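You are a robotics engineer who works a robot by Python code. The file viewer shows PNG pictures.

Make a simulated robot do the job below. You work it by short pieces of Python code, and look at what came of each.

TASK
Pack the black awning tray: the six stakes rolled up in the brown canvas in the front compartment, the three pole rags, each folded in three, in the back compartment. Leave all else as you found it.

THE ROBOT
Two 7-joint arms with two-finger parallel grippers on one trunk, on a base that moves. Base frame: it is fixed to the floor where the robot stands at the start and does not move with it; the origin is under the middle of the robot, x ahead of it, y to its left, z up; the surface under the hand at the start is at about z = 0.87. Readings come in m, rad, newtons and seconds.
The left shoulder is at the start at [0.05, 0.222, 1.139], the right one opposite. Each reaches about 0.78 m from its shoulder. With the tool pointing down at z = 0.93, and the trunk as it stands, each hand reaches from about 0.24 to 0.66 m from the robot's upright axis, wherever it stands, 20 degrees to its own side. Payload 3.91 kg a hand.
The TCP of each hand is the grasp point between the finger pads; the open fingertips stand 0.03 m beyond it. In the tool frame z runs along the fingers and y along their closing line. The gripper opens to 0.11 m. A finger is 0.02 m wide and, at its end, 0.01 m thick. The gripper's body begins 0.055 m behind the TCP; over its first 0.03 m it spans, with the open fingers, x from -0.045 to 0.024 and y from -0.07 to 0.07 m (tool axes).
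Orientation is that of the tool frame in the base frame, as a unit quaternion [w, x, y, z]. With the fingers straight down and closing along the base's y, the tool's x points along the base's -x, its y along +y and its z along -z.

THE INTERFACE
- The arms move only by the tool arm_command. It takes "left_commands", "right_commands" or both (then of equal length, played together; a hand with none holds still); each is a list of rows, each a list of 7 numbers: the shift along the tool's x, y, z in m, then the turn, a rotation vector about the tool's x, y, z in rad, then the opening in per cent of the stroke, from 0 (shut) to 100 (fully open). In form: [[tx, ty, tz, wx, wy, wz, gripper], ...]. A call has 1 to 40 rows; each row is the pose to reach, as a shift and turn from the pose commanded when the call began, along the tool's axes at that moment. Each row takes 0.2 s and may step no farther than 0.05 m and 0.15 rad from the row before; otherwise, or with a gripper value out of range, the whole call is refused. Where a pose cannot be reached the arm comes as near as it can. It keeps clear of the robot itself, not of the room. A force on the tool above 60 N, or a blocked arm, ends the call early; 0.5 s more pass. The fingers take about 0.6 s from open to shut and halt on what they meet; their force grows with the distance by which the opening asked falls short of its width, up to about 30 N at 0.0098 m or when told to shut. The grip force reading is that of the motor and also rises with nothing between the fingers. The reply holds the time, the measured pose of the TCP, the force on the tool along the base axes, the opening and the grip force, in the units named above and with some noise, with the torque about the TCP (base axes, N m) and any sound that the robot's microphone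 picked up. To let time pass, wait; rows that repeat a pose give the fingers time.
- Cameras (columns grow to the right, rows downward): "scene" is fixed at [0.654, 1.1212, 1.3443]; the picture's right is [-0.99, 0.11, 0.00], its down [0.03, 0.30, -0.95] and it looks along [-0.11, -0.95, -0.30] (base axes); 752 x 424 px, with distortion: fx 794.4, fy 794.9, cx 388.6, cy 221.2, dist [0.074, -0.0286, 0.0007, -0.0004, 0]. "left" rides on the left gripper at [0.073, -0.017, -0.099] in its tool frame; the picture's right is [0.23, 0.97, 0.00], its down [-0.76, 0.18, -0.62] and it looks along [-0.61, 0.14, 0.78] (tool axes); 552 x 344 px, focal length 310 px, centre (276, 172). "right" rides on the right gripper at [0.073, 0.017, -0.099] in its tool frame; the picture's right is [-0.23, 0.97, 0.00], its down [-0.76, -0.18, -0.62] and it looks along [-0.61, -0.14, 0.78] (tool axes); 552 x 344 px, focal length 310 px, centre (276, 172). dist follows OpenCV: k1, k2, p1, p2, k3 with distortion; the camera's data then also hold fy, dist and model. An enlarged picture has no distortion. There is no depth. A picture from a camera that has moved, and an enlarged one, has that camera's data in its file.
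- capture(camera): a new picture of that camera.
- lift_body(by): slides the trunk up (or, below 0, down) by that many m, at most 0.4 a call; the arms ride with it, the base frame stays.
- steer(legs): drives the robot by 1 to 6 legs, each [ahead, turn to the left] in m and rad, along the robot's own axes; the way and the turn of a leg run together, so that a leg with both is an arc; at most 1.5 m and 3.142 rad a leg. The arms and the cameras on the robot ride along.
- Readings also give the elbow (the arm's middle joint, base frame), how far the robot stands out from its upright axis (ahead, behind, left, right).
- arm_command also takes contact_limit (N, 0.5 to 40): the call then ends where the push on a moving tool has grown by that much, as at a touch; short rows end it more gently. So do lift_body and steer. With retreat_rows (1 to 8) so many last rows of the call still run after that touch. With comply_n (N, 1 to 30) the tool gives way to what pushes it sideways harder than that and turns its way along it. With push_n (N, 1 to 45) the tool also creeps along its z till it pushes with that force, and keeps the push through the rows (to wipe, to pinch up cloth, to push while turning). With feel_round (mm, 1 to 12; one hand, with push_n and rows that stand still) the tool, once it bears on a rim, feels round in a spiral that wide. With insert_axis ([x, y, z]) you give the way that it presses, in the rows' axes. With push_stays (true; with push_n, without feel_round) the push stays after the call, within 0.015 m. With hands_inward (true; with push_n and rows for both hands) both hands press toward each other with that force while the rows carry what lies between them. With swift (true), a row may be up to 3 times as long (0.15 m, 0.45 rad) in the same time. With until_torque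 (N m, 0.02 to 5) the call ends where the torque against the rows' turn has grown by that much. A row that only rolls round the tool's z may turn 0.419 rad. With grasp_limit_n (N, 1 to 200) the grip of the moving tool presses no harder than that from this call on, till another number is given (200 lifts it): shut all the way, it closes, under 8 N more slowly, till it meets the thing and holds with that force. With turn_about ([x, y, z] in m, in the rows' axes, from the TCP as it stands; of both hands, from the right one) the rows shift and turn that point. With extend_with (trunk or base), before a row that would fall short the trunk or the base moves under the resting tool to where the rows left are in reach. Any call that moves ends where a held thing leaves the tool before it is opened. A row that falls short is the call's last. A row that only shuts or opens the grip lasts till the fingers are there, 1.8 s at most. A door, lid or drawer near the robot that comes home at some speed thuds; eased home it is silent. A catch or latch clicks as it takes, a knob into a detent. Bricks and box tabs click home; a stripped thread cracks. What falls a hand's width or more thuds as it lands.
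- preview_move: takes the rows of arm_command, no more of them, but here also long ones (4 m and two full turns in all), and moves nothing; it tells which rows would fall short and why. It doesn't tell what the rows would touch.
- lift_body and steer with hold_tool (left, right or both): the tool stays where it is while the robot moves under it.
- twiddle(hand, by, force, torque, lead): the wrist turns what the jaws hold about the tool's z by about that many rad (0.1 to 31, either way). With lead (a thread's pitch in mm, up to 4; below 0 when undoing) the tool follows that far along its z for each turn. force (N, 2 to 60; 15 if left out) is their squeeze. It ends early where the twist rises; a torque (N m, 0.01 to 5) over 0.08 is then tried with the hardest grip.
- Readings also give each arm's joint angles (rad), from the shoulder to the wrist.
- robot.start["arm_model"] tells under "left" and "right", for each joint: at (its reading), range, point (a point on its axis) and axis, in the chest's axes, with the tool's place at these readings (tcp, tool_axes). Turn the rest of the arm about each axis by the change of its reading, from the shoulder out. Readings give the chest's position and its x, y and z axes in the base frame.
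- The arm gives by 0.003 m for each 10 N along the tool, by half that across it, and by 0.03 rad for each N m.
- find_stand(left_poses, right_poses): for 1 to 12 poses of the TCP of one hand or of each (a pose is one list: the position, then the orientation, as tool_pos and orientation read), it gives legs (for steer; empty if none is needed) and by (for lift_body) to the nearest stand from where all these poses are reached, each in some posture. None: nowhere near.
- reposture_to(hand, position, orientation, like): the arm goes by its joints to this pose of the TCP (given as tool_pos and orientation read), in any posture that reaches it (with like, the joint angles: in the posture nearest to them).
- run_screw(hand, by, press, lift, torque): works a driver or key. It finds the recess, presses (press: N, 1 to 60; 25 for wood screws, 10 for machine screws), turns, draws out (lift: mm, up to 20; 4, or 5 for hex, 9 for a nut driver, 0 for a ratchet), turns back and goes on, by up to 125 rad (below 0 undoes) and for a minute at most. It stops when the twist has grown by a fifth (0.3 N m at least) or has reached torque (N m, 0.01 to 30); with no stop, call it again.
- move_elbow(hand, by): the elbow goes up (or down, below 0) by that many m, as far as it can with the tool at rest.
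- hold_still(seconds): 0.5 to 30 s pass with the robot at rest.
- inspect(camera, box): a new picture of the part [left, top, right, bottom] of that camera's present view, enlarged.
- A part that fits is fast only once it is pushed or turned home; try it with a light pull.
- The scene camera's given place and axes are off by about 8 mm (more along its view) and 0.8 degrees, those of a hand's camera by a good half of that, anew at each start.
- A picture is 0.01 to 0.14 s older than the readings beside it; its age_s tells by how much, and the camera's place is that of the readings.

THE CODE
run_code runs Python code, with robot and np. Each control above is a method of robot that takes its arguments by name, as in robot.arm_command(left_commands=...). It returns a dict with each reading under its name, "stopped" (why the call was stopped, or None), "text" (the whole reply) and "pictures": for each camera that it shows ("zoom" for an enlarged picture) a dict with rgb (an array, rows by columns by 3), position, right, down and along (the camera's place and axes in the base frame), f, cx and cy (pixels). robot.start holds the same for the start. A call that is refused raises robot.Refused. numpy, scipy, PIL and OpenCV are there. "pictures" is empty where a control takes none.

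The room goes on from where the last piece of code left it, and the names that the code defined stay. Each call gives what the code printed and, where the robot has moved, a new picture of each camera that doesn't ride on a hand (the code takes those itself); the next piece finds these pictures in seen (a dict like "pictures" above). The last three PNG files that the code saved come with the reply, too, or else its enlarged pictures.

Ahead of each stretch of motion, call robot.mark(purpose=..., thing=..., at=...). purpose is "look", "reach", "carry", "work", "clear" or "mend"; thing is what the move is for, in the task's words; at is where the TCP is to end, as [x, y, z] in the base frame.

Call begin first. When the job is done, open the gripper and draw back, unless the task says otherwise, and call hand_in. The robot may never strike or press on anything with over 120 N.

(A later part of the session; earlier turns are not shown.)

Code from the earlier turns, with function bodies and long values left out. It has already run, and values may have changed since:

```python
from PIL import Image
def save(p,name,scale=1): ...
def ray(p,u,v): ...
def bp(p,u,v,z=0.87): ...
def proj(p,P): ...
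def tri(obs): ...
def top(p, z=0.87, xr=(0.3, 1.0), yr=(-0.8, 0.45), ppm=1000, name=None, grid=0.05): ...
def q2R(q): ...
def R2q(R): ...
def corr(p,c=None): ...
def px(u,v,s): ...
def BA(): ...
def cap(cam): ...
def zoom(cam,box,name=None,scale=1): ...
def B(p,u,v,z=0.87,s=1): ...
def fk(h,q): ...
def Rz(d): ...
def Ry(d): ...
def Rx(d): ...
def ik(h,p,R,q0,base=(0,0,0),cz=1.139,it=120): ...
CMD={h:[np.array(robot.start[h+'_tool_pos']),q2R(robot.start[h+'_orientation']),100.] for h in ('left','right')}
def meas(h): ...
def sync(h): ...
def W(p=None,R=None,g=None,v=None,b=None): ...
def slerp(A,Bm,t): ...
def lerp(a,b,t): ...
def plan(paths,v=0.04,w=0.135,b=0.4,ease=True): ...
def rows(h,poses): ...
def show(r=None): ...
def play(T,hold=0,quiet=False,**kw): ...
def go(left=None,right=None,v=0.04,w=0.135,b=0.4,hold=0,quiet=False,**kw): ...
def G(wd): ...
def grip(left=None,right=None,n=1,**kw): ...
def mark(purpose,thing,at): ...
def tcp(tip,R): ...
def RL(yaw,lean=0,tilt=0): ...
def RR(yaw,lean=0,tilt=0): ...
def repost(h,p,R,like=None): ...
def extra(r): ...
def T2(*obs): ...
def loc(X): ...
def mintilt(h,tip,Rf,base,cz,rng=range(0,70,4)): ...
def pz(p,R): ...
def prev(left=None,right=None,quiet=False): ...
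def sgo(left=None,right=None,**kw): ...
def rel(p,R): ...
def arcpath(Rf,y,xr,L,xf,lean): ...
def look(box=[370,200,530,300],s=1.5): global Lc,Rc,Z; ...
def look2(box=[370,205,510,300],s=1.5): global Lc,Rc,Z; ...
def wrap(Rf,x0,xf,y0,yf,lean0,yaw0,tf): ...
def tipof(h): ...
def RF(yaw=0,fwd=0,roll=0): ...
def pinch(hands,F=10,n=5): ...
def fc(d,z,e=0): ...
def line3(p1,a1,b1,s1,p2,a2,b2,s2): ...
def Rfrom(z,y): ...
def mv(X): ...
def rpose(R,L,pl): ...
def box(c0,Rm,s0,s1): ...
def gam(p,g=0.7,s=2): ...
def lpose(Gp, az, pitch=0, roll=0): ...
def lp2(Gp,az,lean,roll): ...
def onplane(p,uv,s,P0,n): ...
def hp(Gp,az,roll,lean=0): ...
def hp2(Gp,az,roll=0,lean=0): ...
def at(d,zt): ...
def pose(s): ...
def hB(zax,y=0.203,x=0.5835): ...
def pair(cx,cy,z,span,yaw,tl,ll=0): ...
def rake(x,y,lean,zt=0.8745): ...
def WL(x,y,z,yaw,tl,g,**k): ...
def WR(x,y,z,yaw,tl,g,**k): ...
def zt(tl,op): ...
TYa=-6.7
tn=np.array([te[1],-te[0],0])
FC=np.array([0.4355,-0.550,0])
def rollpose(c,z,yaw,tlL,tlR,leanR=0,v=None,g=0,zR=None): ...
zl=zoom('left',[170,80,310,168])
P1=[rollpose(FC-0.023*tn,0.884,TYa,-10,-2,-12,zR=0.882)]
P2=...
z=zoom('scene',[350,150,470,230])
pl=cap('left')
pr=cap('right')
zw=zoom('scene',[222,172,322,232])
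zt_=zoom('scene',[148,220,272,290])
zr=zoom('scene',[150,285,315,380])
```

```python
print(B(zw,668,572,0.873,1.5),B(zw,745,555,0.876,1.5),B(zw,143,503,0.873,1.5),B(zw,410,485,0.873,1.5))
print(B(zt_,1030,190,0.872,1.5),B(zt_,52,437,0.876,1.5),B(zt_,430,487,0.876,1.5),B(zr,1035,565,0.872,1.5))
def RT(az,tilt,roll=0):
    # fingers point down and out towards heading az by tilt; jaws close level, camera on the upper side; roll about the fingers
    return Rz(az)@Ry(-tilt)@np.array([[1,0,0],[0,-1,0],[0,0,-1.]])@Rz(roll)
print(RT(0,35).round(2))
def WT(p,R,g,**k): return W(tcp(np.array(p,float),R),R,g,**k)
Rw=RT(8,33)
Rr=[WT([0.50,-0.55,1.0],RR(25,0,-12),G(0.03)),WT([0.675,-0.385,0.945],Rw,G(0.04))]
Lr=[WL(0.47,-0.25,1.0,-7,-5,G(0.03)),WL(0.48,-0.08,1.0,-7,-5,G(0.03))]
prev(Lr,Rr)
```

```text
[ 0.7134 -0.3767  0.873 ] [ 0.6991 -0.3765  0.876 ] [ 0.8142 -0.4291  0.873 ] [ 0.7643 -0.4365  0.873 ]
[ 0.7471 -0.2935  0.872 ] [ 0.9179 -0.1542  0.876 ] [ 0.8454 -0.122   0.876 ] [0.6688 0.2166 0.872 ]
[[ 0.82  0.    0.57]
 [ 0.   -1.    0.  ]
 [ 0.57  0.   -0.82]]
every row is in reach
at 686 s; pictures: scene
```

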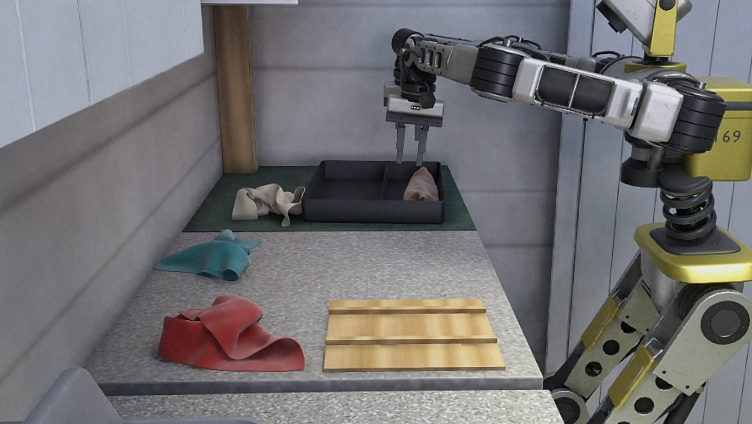

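```python
mark('reach','white pole rag: its free corner',Rr[-1]['p'])
go(Lr,Rr,v=0.04)
pr=cap('right');Image.fromarray(gam(pr,0.8,2)).save('r.png')
zw=zoom('scene',[222,162,342,232]);Image.fromarray(gam(zw,0.8,1.5)).save('zw.png')
```

```text
l [ 0.4773 -0.0798  1.0294] z [ 0.08 -0.01 -1.  ] err 0.0005 0.005 F [-1.6, -2.5, 0.1] w 0.0295 gf 0.2 q [1.9, 0.9, -1.7, 1.8, 1.7, -1.6, -0.7]
r [ 0.6585 -0.3884  0.9698] z [ 0.54  0.08 -0.84] err 0.0012 0.002 F [-1.1, -2.3, 1.6] w 0.0385 gf 0.1 q [1.5, 0.2, -1.5, 0.9, 1.2, -1.1, -2.6]
at 690 s; pictures: scene, r.png, zw.png
```

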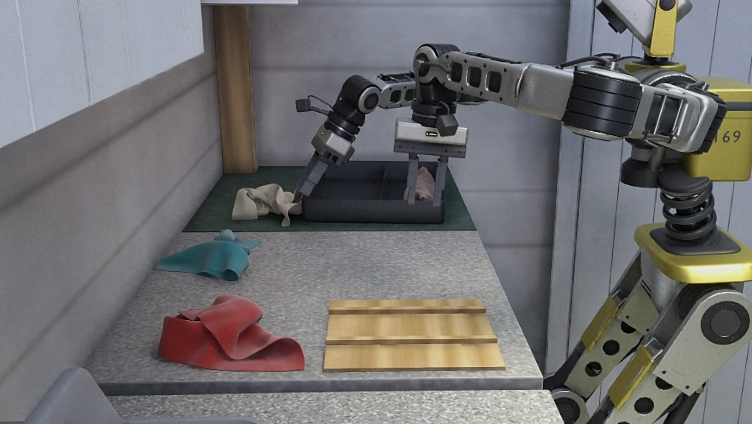

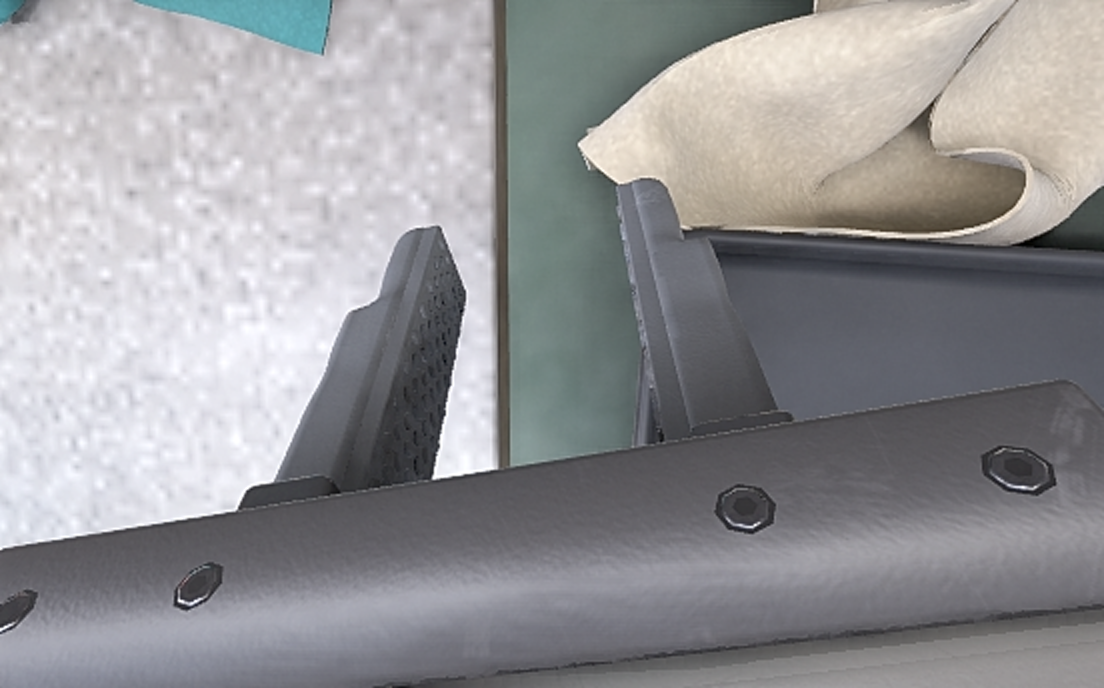

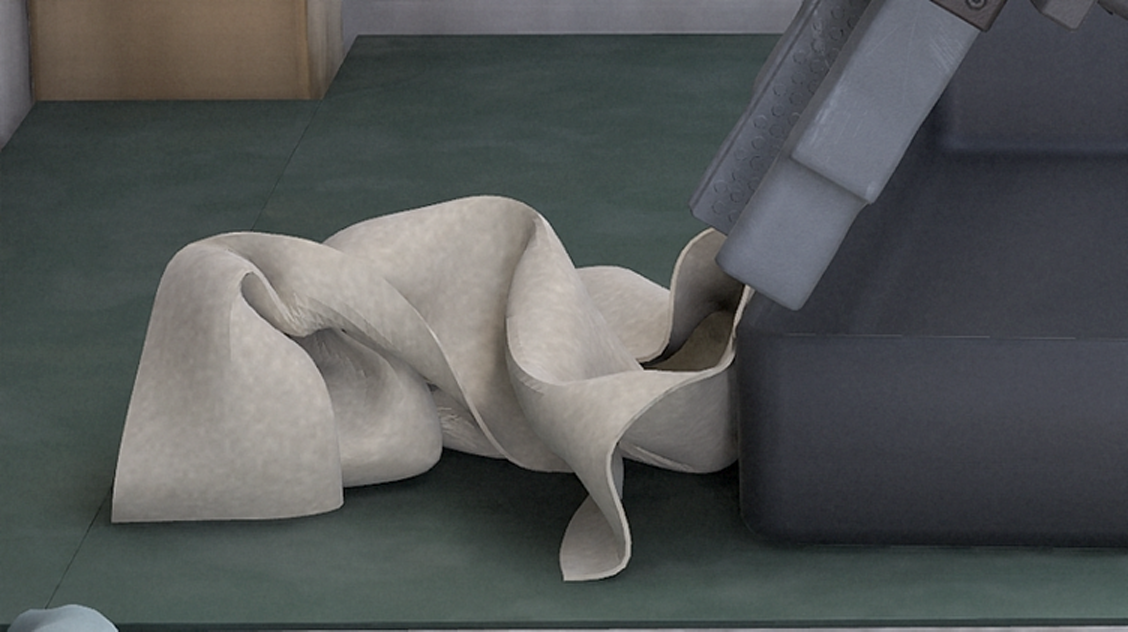

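```python
print(T2((zw,612,445,1.5),(pr,579,146,2)),T2((zw,565,580,1.5),(pr,592,128,2)),T2((zw,628,565,1.5),(pr,592,168,2)))
print(B(pr,322,54,0.872,2))
Rw=RT(8,33)
Rr=[WT([0.686,-0.381,0.905],Rw,G(0.028)),WT([0.692,-0.380,0.884],Rw,G(0.028),v=0.015),WT([0.709,-0.378,0.8815],Rw,G(0.028),v=0.012)]
mark('reach','white pole rag: its free corner',Rr[-1]['p'])
sgo(right=Rr,v=0.025,b=0.3)
pr=cap('right');Image.fromarray(gam(pr,0.8,2)).save('r.png')
zw=zoom('scene',[242,172,362,242]);Image.fromarray(gam(zw,0.7,1.5)).save('zw.png')
```

```text
(array([ 0.7042, -0.3923,  0.8991]), array([0.0019, 0.0019])) (array([ 0.7159, -0.3948,  0.8679]), array([0.0023, 0.0023])) (array([ 0.7021, -0.3943,  0.871 ]), array([0.0023, 0.0023]))
[ 0.7502 -0.3027  0.872 ]
l [ 0.4772 -0.08    1.0296] z [ 0.08 -0.01 -1.  ] err 0.0005 0.005 F [-1.7, -0.1, 0.6] w 0.0295 gf 0.2 q [1.9, 0.9, -1.7, 1.8, 1.7, -1.6, -0.7]
r [ 0.6929 -0.3818  0.9063] z [ 0.54  0.07 -0.84] err 0.0016 0.004 F [-0.8, -0.1, 0.7] w 0.0285 gf 0.1 q [1.4, -0.0, -1.5, 0.5, 1.3, -0.9, -2.8]
at 691 s; pictures: scene, r.png, zw.png
```

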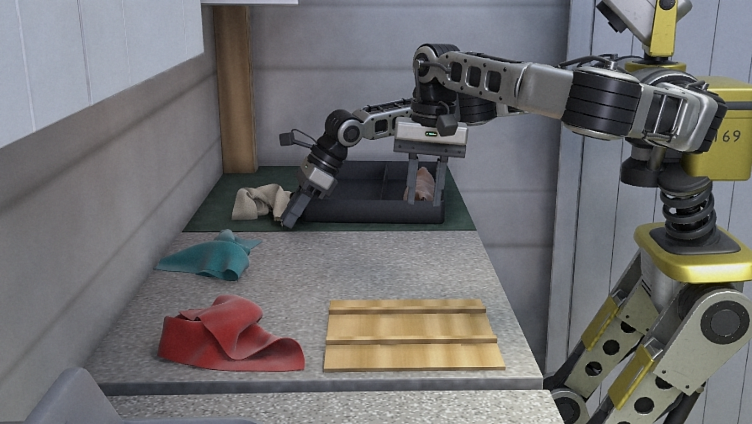

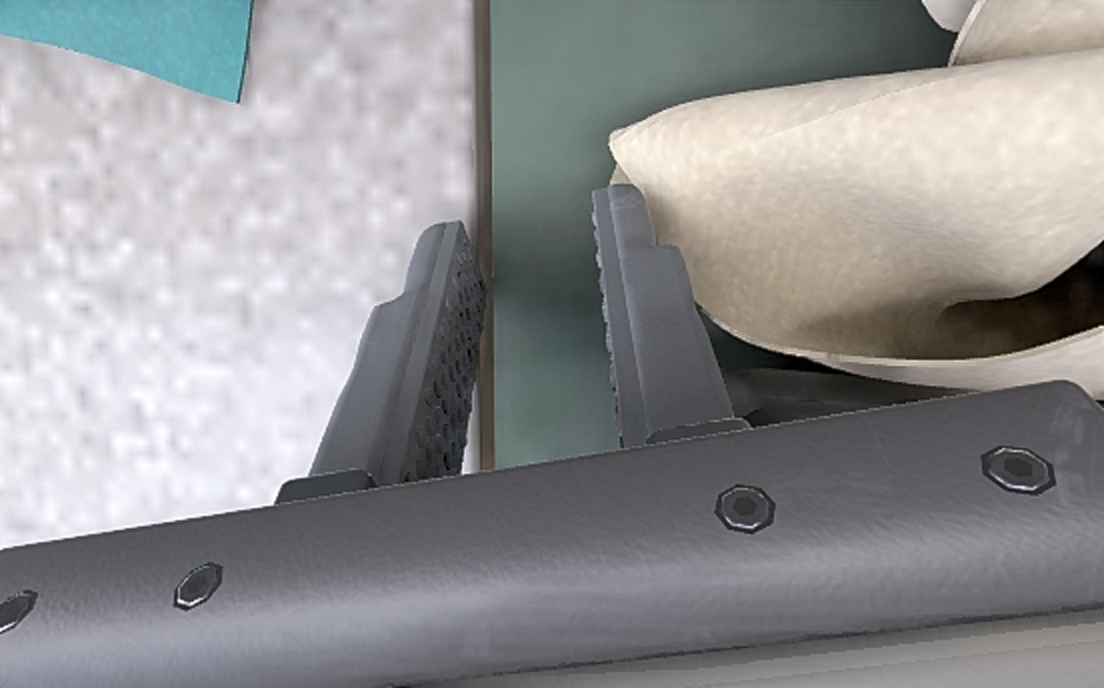

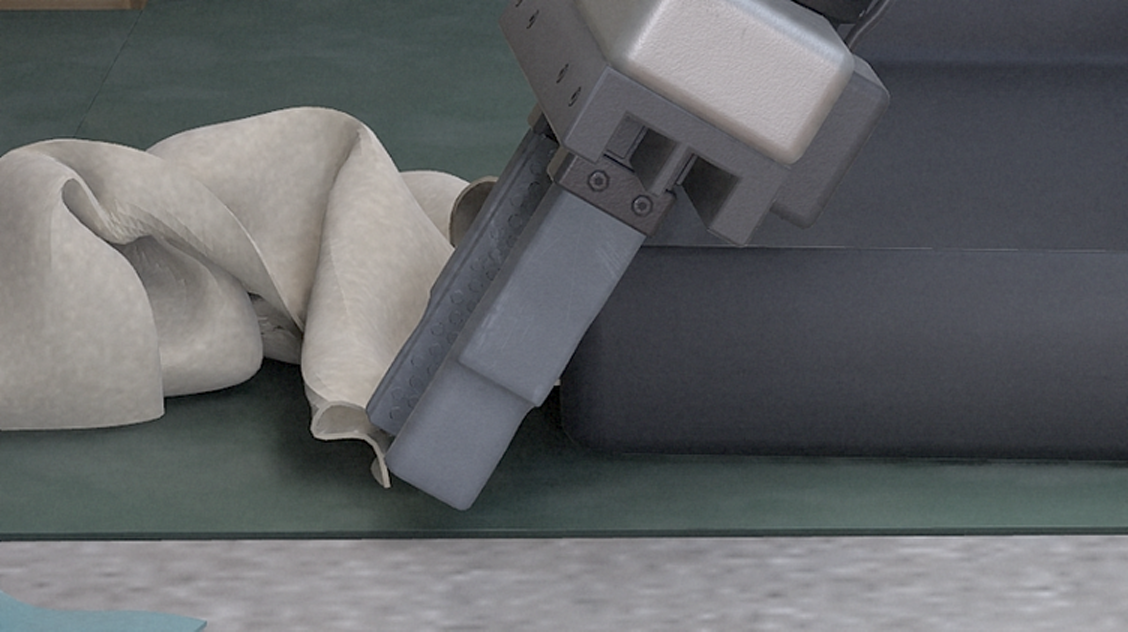

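```python
zr=zoom('right',[260,30,400,120]);Image.fromarray(gam(zr,0.8,2)).save('r.png')
z2=zoom('scene',[266,205,306,232]);Image.fromarray(gam(z2,0.7,1.5)).save('z2.png')
print(T2((zw,313,425,1.5),(pr,610,143,2)),T2((zw,388,487,1.5),(pr,612,178,2)))
```

```text
(array([ 0.7298, -0.3959,  0.8825]), array([0.0009, 0.0009])) (array([ 0.7192, -0.3957,  0.8687]), array([0.0062, 0.0062]))
at 691 s; pictures: r.png, z2.png
```

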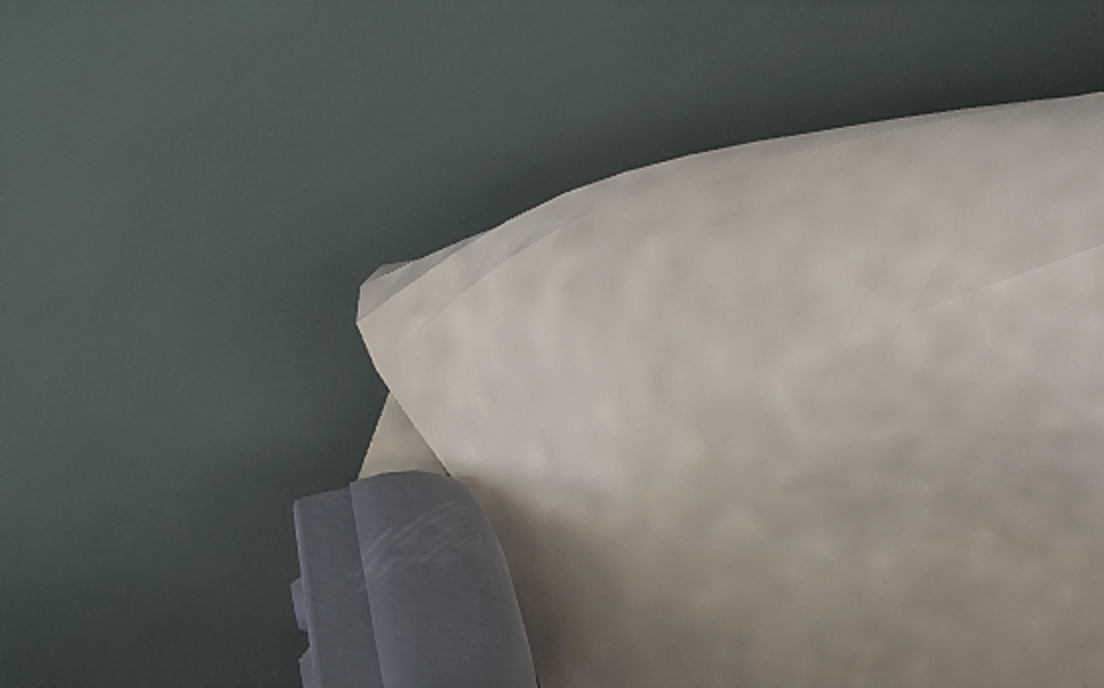

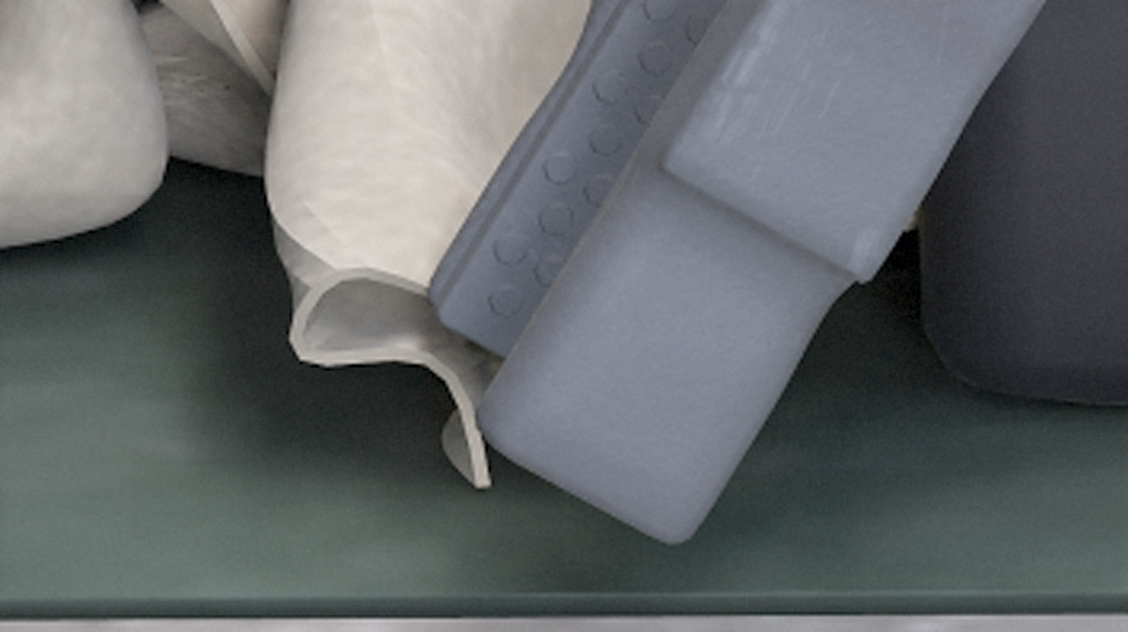

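```python
Rw=RT(6,34)
Rr=[WT([0.698,-0.380,0.905],Rw,G(0.03)),WT([0.704,-0.398,0.915],Rw,G(0.036)),WT([0.714,-0.400,0.885],Rw,G(0.036),v=0.012)]
mark('reach','white pole rag: its free corner',Rr[-1]['p'])
sgo(right=Rr,v=0.02,b=0.3)
pr=cap('right');Image.fromarray(gam(pr,0.8,2)).save('r.png')
zw=zoom('scene',[252,192,332,237]);Image.fromarray(gam(zw,0.7,1.5)).save('zw.png')
```

```text
l [ 0.4774 -0.08    1.0293] z [ 0.08 -0.01 -1.  ] err 0.0007 0.005 F [-1.9, -0.7, 0.3] w 0.0295 gf 0.1 q [1.9, 0.9, -1.7, 1.8, 1.7, -1.6, -0.7]
r [ 0.6976 -0.4037  0.9091] z [ 0.55  0.06 -0.83] err 0.0021 0.003 F [-0.9, -0.4, 1.8] w 0.0355 gf 0.1 q [1.4, -0.0, -1.5, 0.5, 1.3, -0.9, -2.8]
at 693 s; pictures: scene, r.png, zw.png
```

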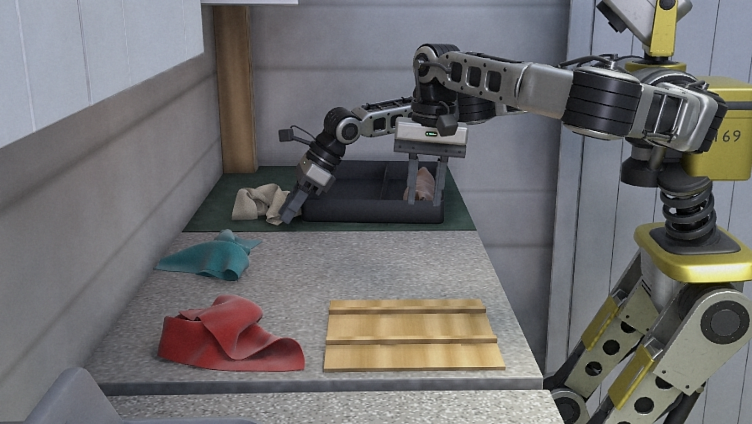

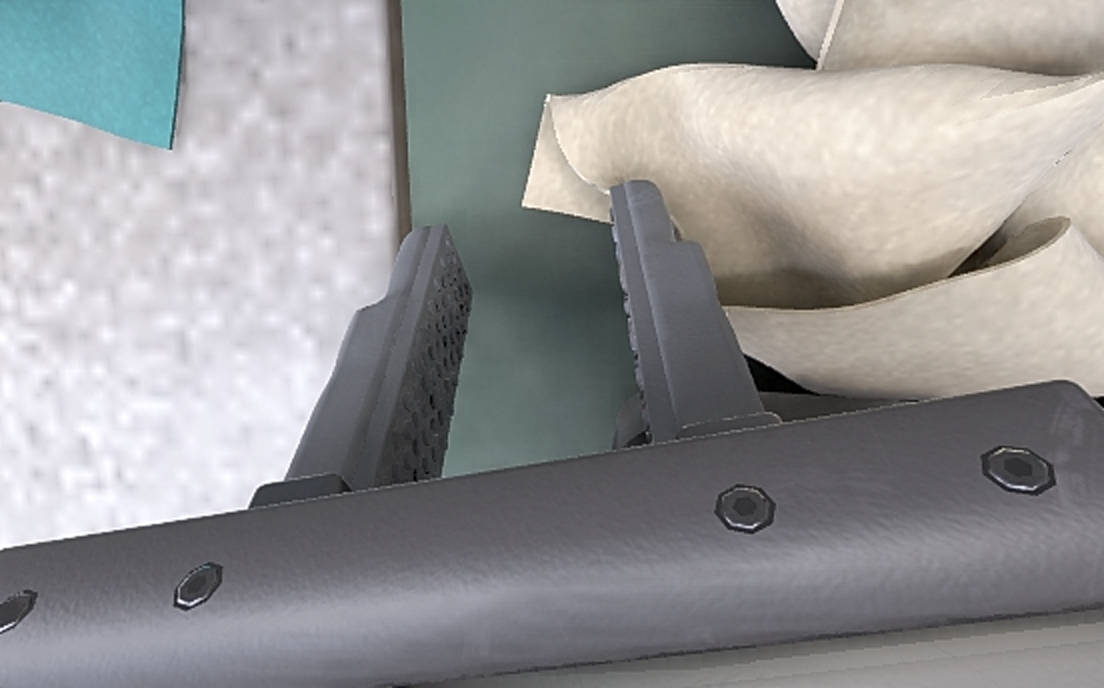

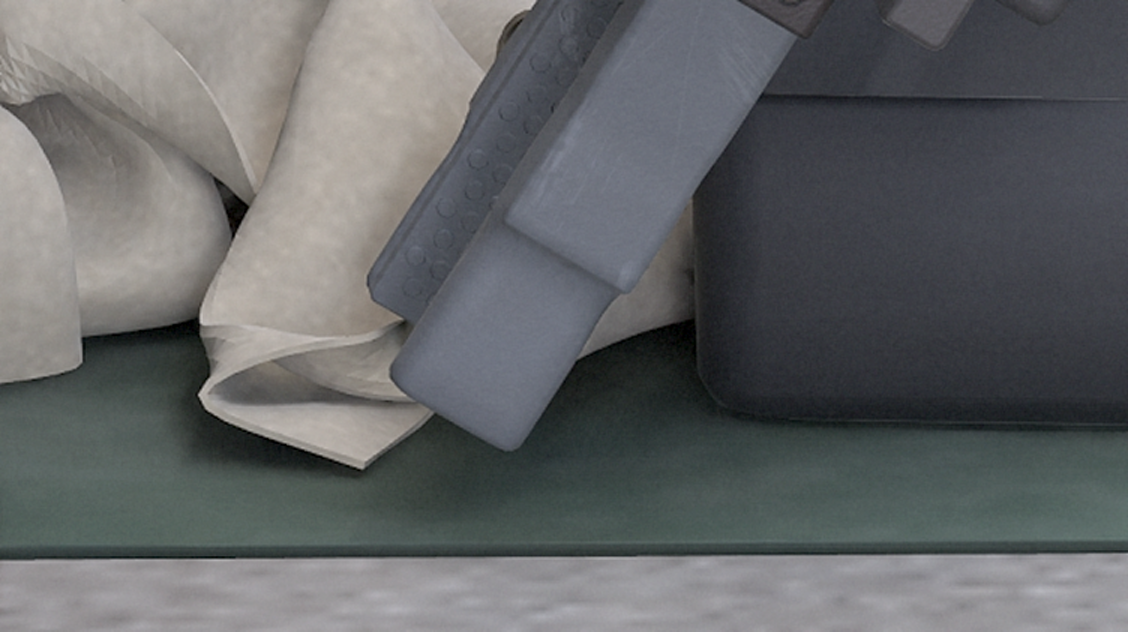

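```python
Rw=RT(4,33)
Rr=[WT([0.708,-0.402,0.912],Rw,G(0.05)),WT([0.712,-0.425,0.922],Rw,G(0.085)),WT([0.714,-0.425,0.8835],Rw,G(0.085),v=0.012)]
mark('reach','white pole rag: its near tip',Rr[-1]['p'])
sgo(right=Rr,v=0.02,b=0.3,quiet=True)
play({'right':[(CMD['right'][0],CMD['right'][1],G(w_)) for w_ in (0.065,0.045,0.025)]},quiet=True)
grip(right=0,n=1)
pr=cap('right');Image.fromarray(gam(pr,0.8,2)).save('r.png')
zw=zoom('scene',[232,172,352,240]);Image.fromarray(gam(zw,0.7,1.5)).save('zw.png')
```

```text
l [ 0.4774 -0.0794  1.0292] z [ 0.08 -0.01 -1.  ] err 0.0007 0.005 F [-2.2, 0.0, 0.9] w 0.0295 gf 0.1 q [1.9, 0.9, -1.7, 1.8, 1.7, -1.6, -0.7]
r [ 0.6979 -0.4261  0.9093] z [ 0.54  0.04 -0.84] err 0.0007 0.001 F [2.1, 2.1, 2.2] w 0.0025 gf 2.5 q [1.4, 0.0, -1.5, 0.5, 1.3, -0.9, -2.8]
at 702 s; pictures: scene, r.png, zw.png
```

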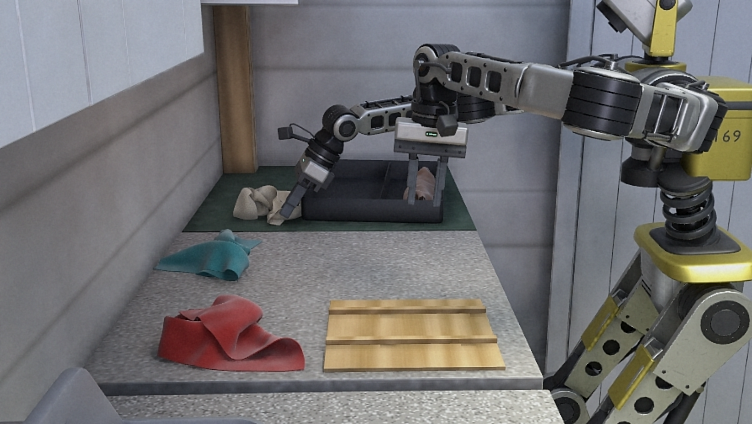

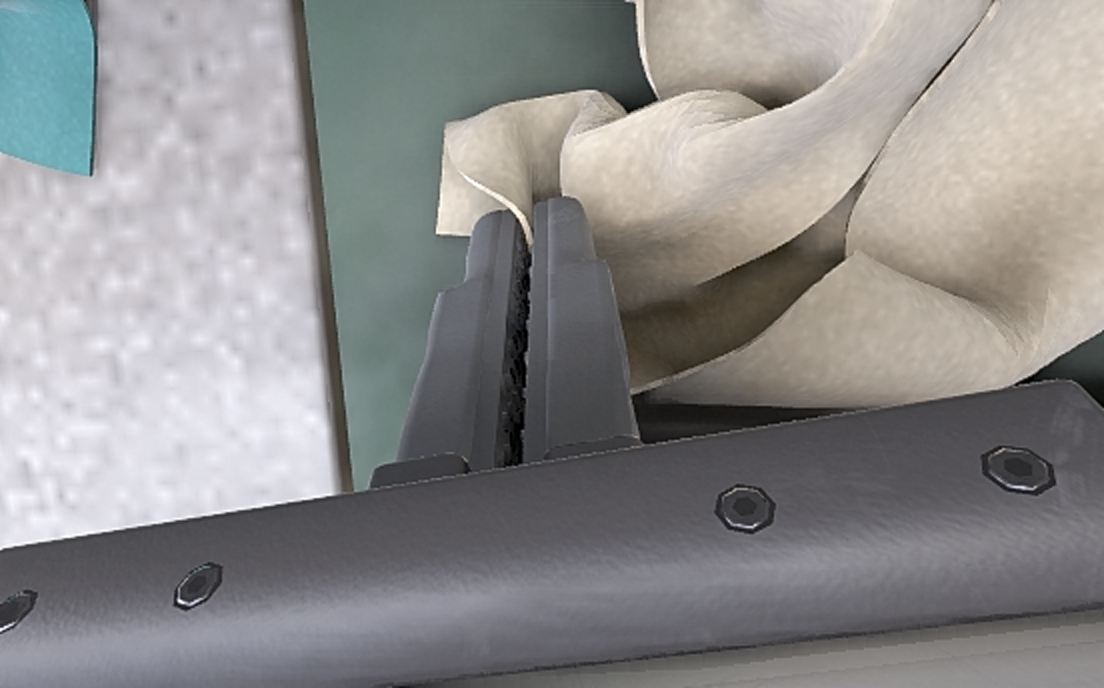

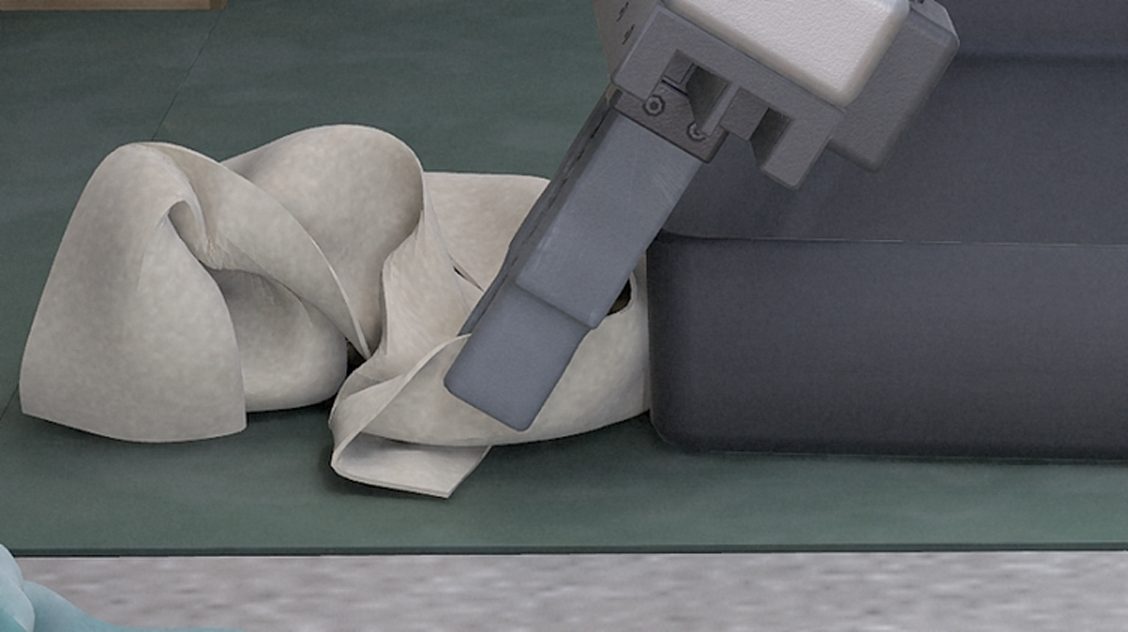

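```python
Rr=[WT([0.715,-0.42,0.96],RT(4,35),0),WT([0.70,-0.39,1.10],RT(0,42,25),0),WT([0.58,-0.29,1.21],RR(0,0,-45),0)]
print(RT(0,42,25).round(2),RR(0,0,-45).round(2))
mark('carry','white pole rag: lift it to hang open',Rr[-1]['p'])
sgo(right=Rr,v=0.035,hold=2)
ps=zoom('scene',[220,30,480,290]);Image.fromarray(gam(ps,0.8,1.5)).save('z.png')
pl=cap('left'); pr=cap('right')
Image.fromarray(gam(pl,0.8,2)).save('l.png')
Image.fromarray(gam(pr,0.8,2)).save('r.png')
```

```text
[[ 0.67 -0.31  0.67]
 [-0.42 -0.91  0.  ]
 [ 0.61 -0.28 -0.74]] [[-0.   -0.71  0.71]
 [-1.    0.    0.  ]
 [-0.   -0.71 -0.71]]
l [ 0.4774 -0.0797  1.0293] z [ 0.08 -0.01 -1.  ] err 0.0006 0.005 F [0.0, 0.9, 0.3] w 0.0295 gf 0.2 q [1.9, 0.9, -1.7, 1.8, 1.7, -1.6, -0.7]
r [ 0.5589 -0.2906  1.2305] z [ 0.71 -0.01 -0.71] err 0.0009 0.006 F [1.3, -1.4, 0.6] w 0.002 gf 30.6 q [2.0, 0.1, -1.3, 1.2, 1.2, -1.6, -0.6]
at 709 s; pictures: scene, z.png, l.png, r.png
```

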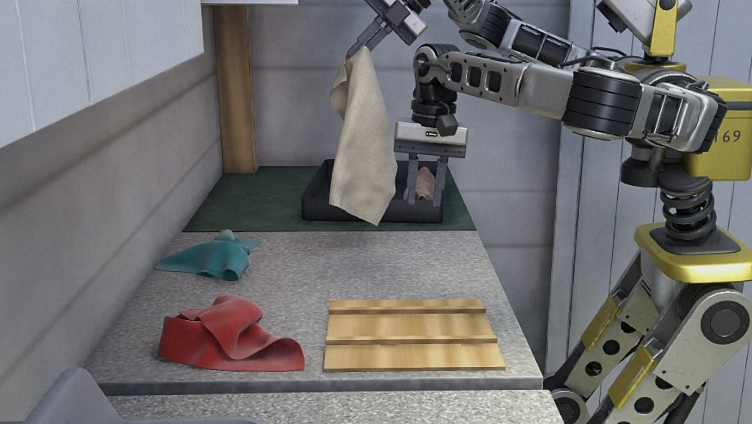

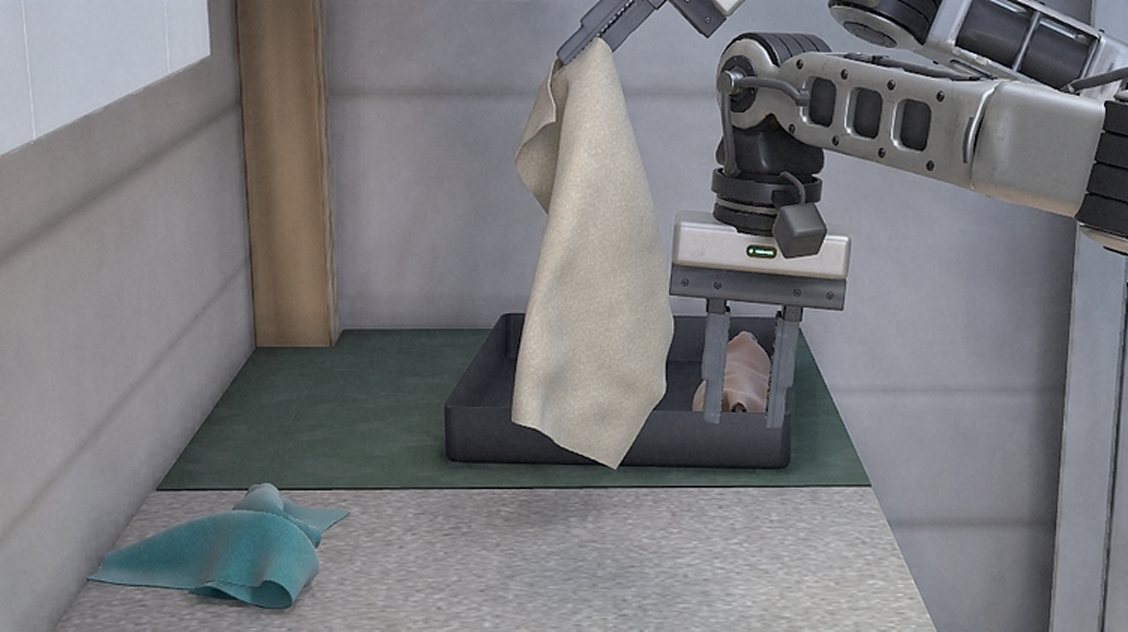

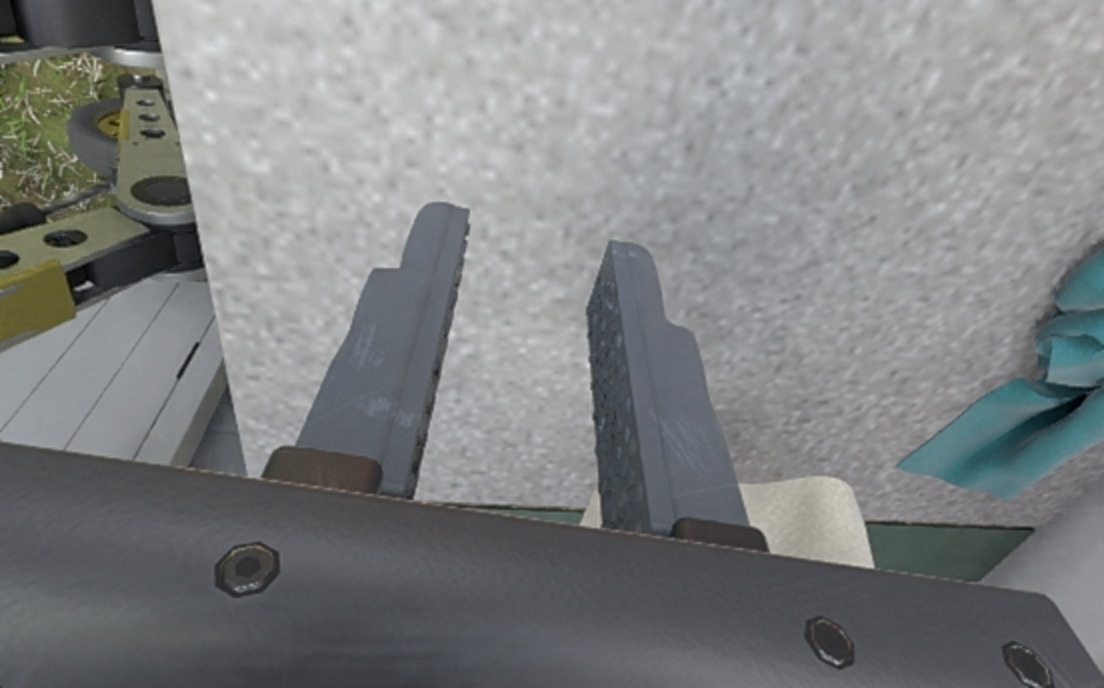

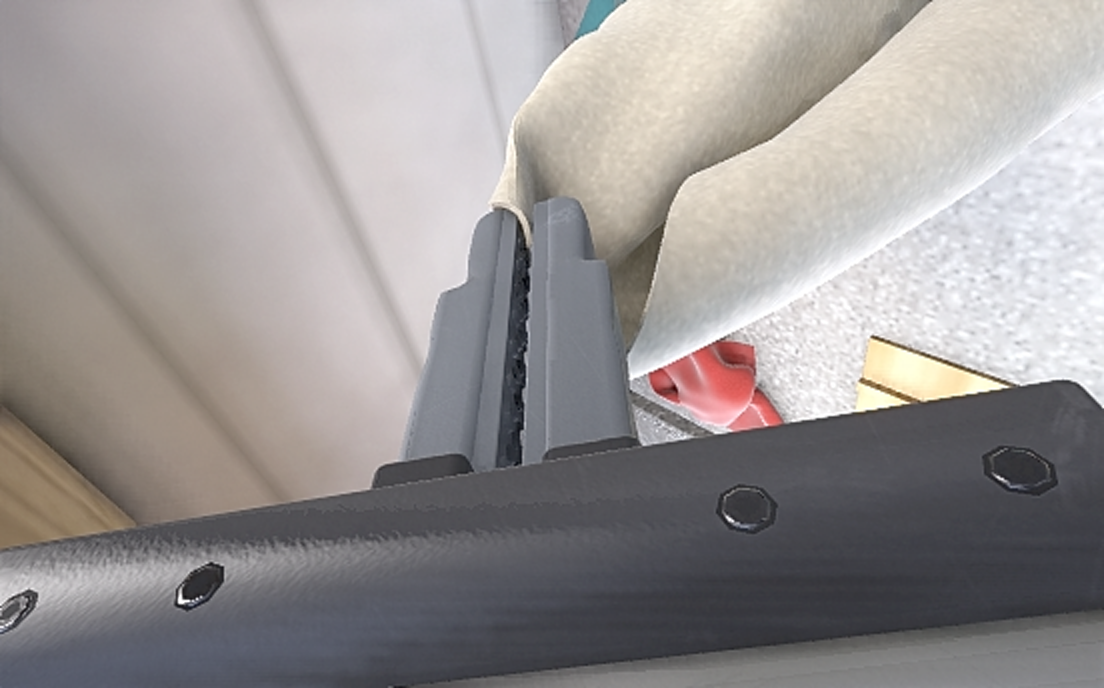

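```python
z1=zoom('scene',[290,40,450,140]);Image.fromarray(gam(z1,0.9,1.5)).save('z1.png')
z2=zoom('scene',[290,140,460,236]);Image.fromarray(gam(z2,0.8,1.5)).save('z2.png')
```

```text
at 709 s; pictures: z1.png, z2.png
```

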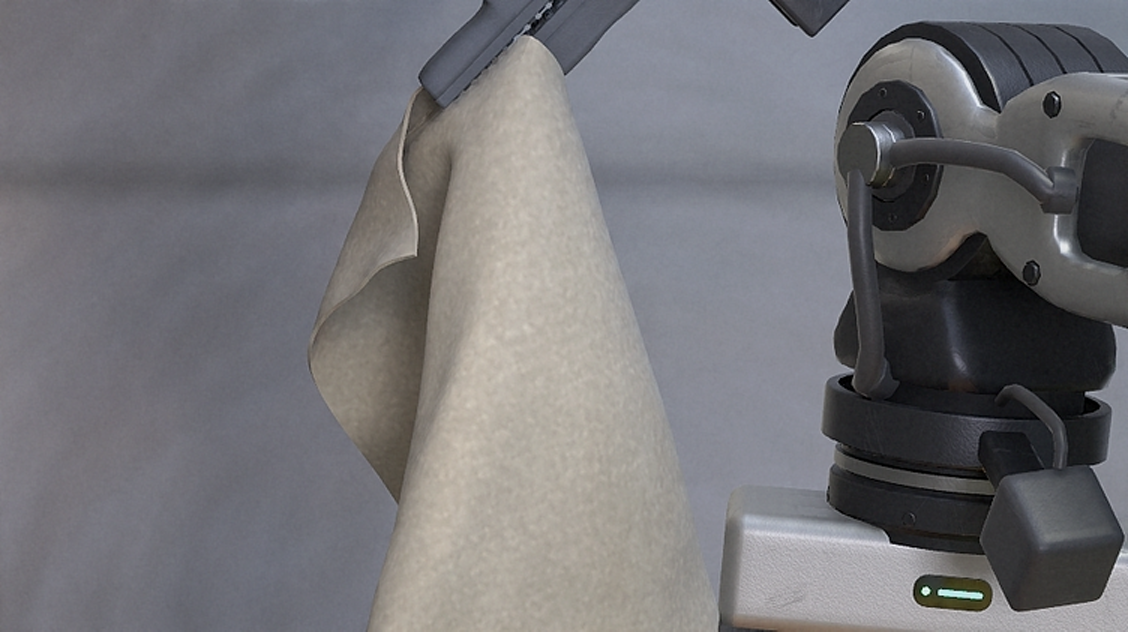

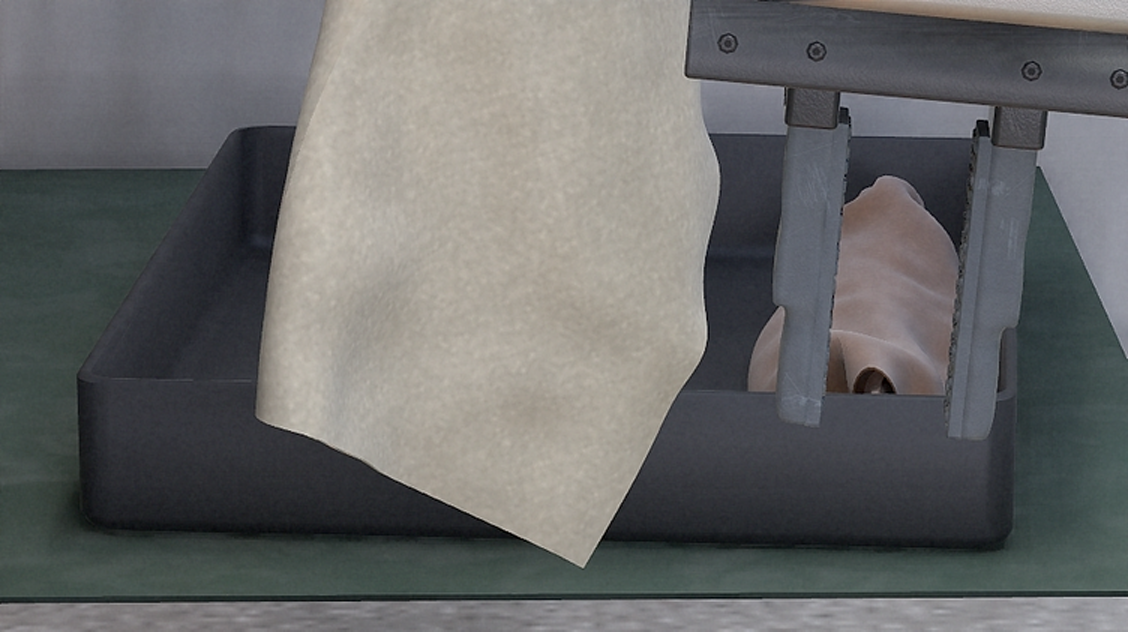

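```python
print(B(z2,78,378,0.92,1.5),B(z2,1016,398,0.92,1.5),B(z2,235,130,0.92,1.5))
Rr=[WT([0.61,-0.27,1.205],RR(50,0,-52),0),WT([0.585,-0.255,1.15],RR(55,0,-50),0),WT([0.48,-0.18,1.0],RR(55,0,-42),0),WT([0.40,-0.125,0.90],RR(55,0,-35),0)]
Lr=[WL(0.46,0.02,1.0,-7,-5,G(0.03)),WL(0.45,0.06,1.0,-7,-5,G(0.03)),WL(0.44,0.08,1.0,-7,-3,G(0.03)),WL(0.44,0.08,0.99,-7,-3,G(0.03))]
prev(Lr,Rr)
```

```text
[ 0.6753 -0.4152  0.92  ] [ 0.3964 -0.3688  0.92  ] [ 0.6206 -0.7479  0.92  ]
every row is in reach
at 709 s; pictures: scene
```

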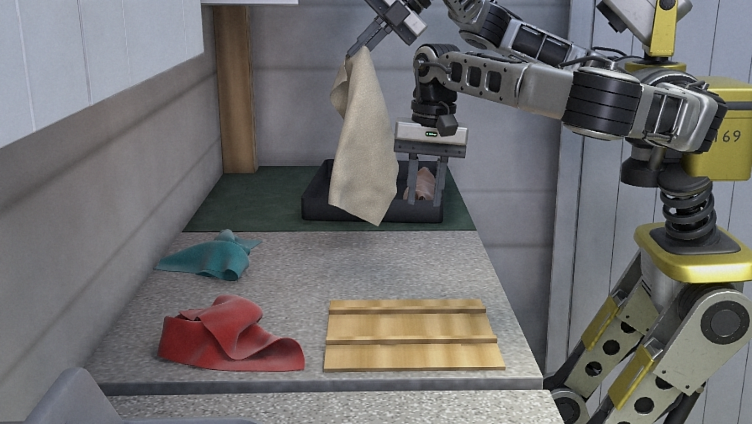

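```python
mark('work','white pole rag: lay it out on the counter',Rr[-1]['p'])
go(Lr[:1],Rr[:1],v=0.035,w=0.12,hold=2)
ps=zoom('scene',[220,30,480,290]);Image.fromarray(gam(ps,0.9,1.5)).save('z.png')
pr=cap('right');Image.fromarray(gam(pr,0.9,2)).save('r.png')
```

```text
l [0.4579 0.0204 1.0295] z [ 0.08 -0.01 -1.  ] err 0.0006 0.003 F [-1.4, -0.1, -0.7] w 0.0295 gf 0.0 q [1.9, 1.2, -1.7, 1.9, 1.7, -1.6, -0.9]
r [ 0.5953 -0.2885  1.2224] z [ 0.51  0.6  -0.61] err 0.0012 0.010 F [-1.1, -3.2, 3.1] w 0.002 gf 30.2 q [1.7, 0.2, -1.1, 1.1, 1.5, -1.2, -1.7]
at 712 s; pictures: scene, z.png, r.png
```

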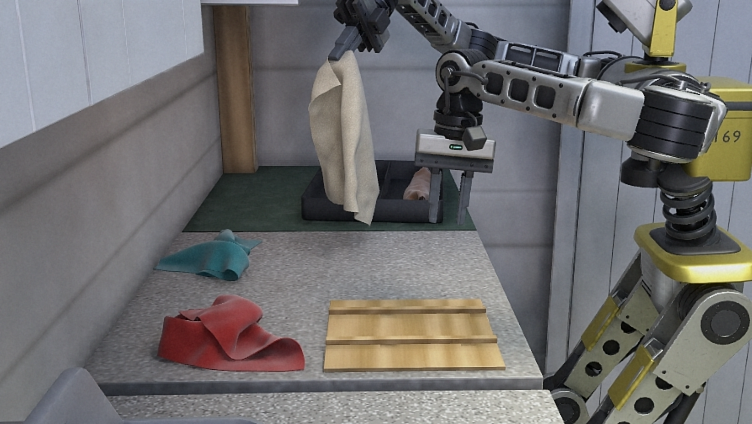

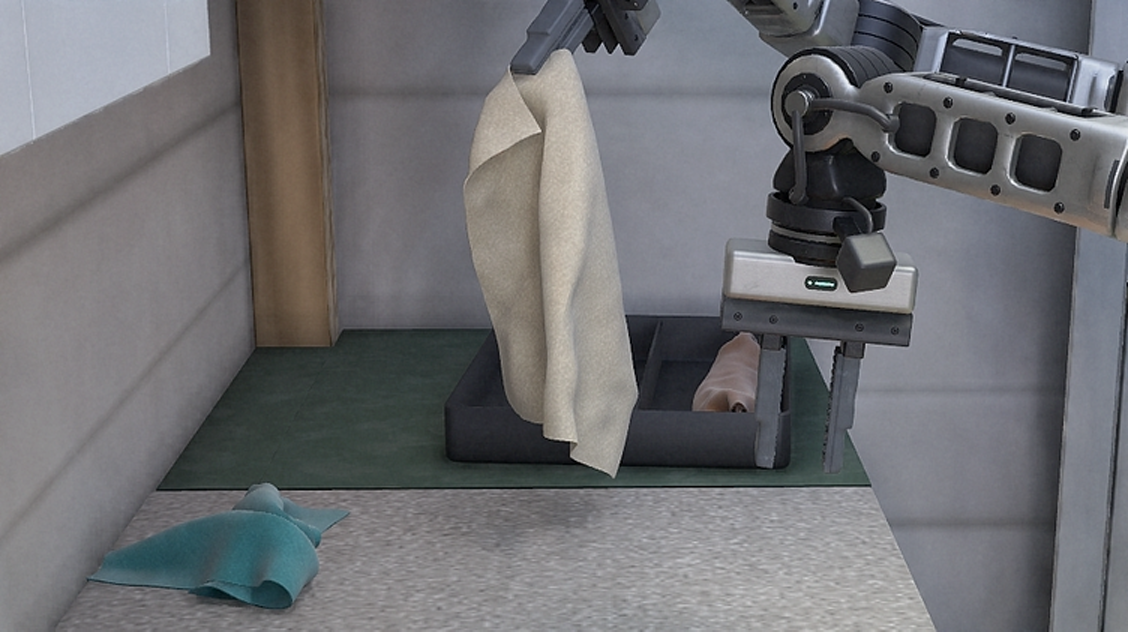

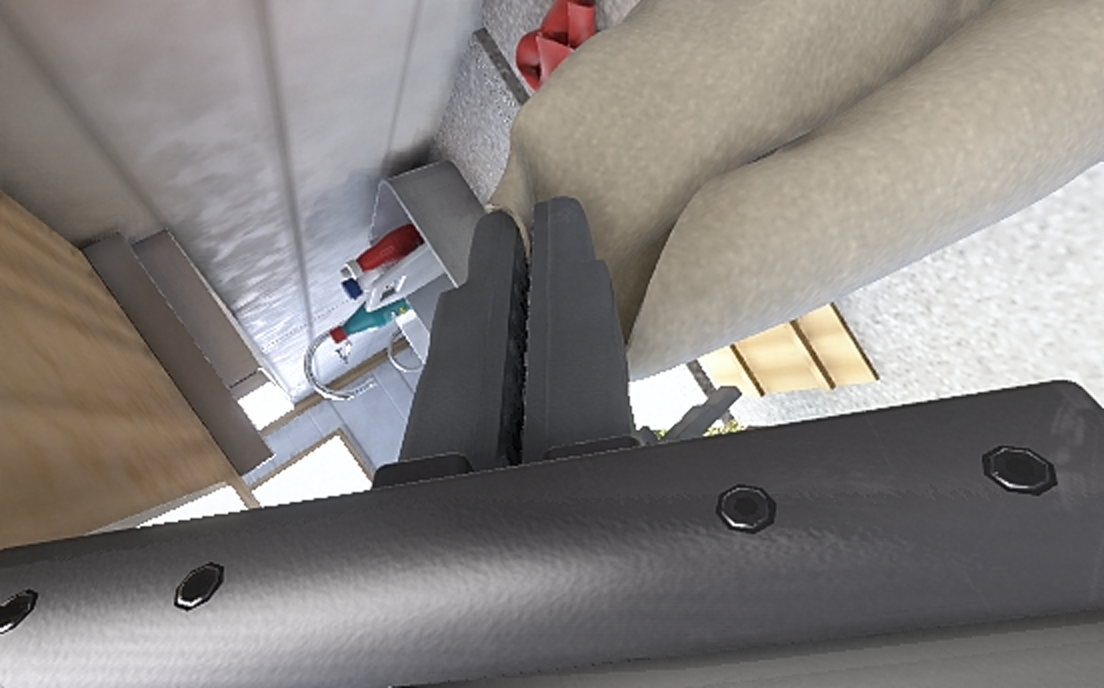

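```python
go(Lr[1:],Rr[1:],v=0.03,hold=1)
z=zoom('scene',[290,195,510,319]);Image.fromarray(gam(z,0.9,1.5)).save('z.png')
pr=cap('right');Image.fromarray(gam(pr,0.9,2)).save('r.png')
pl=cap('left');Image.fromarray(gam(pl,0.9,2)).save('l.png')
```

```text
l [0.4386 0.0801 1.0197] z [ 0.05 -0.01 -1.  ] err 0.0003 0.002 F [-1.7, 0.7, 1.6] w 0.0295 gf 0.0 q [1.9, 1.4, -1.7, 1.9, 1.7, -1.7, -1.1]
r [ 0.3904 -0.1392  0.9235] z [ 0.33  0.46 -0.82] err 0.0011 0.007 F [0.6, -2.5, 2.8] w 0.002 gf 29.3 q [1.3, 0.0, -1.5, 1.8, 1.0, -1.2, -0.9]
at 716 s; pictures: scene, z.png, r.png, l.png
```

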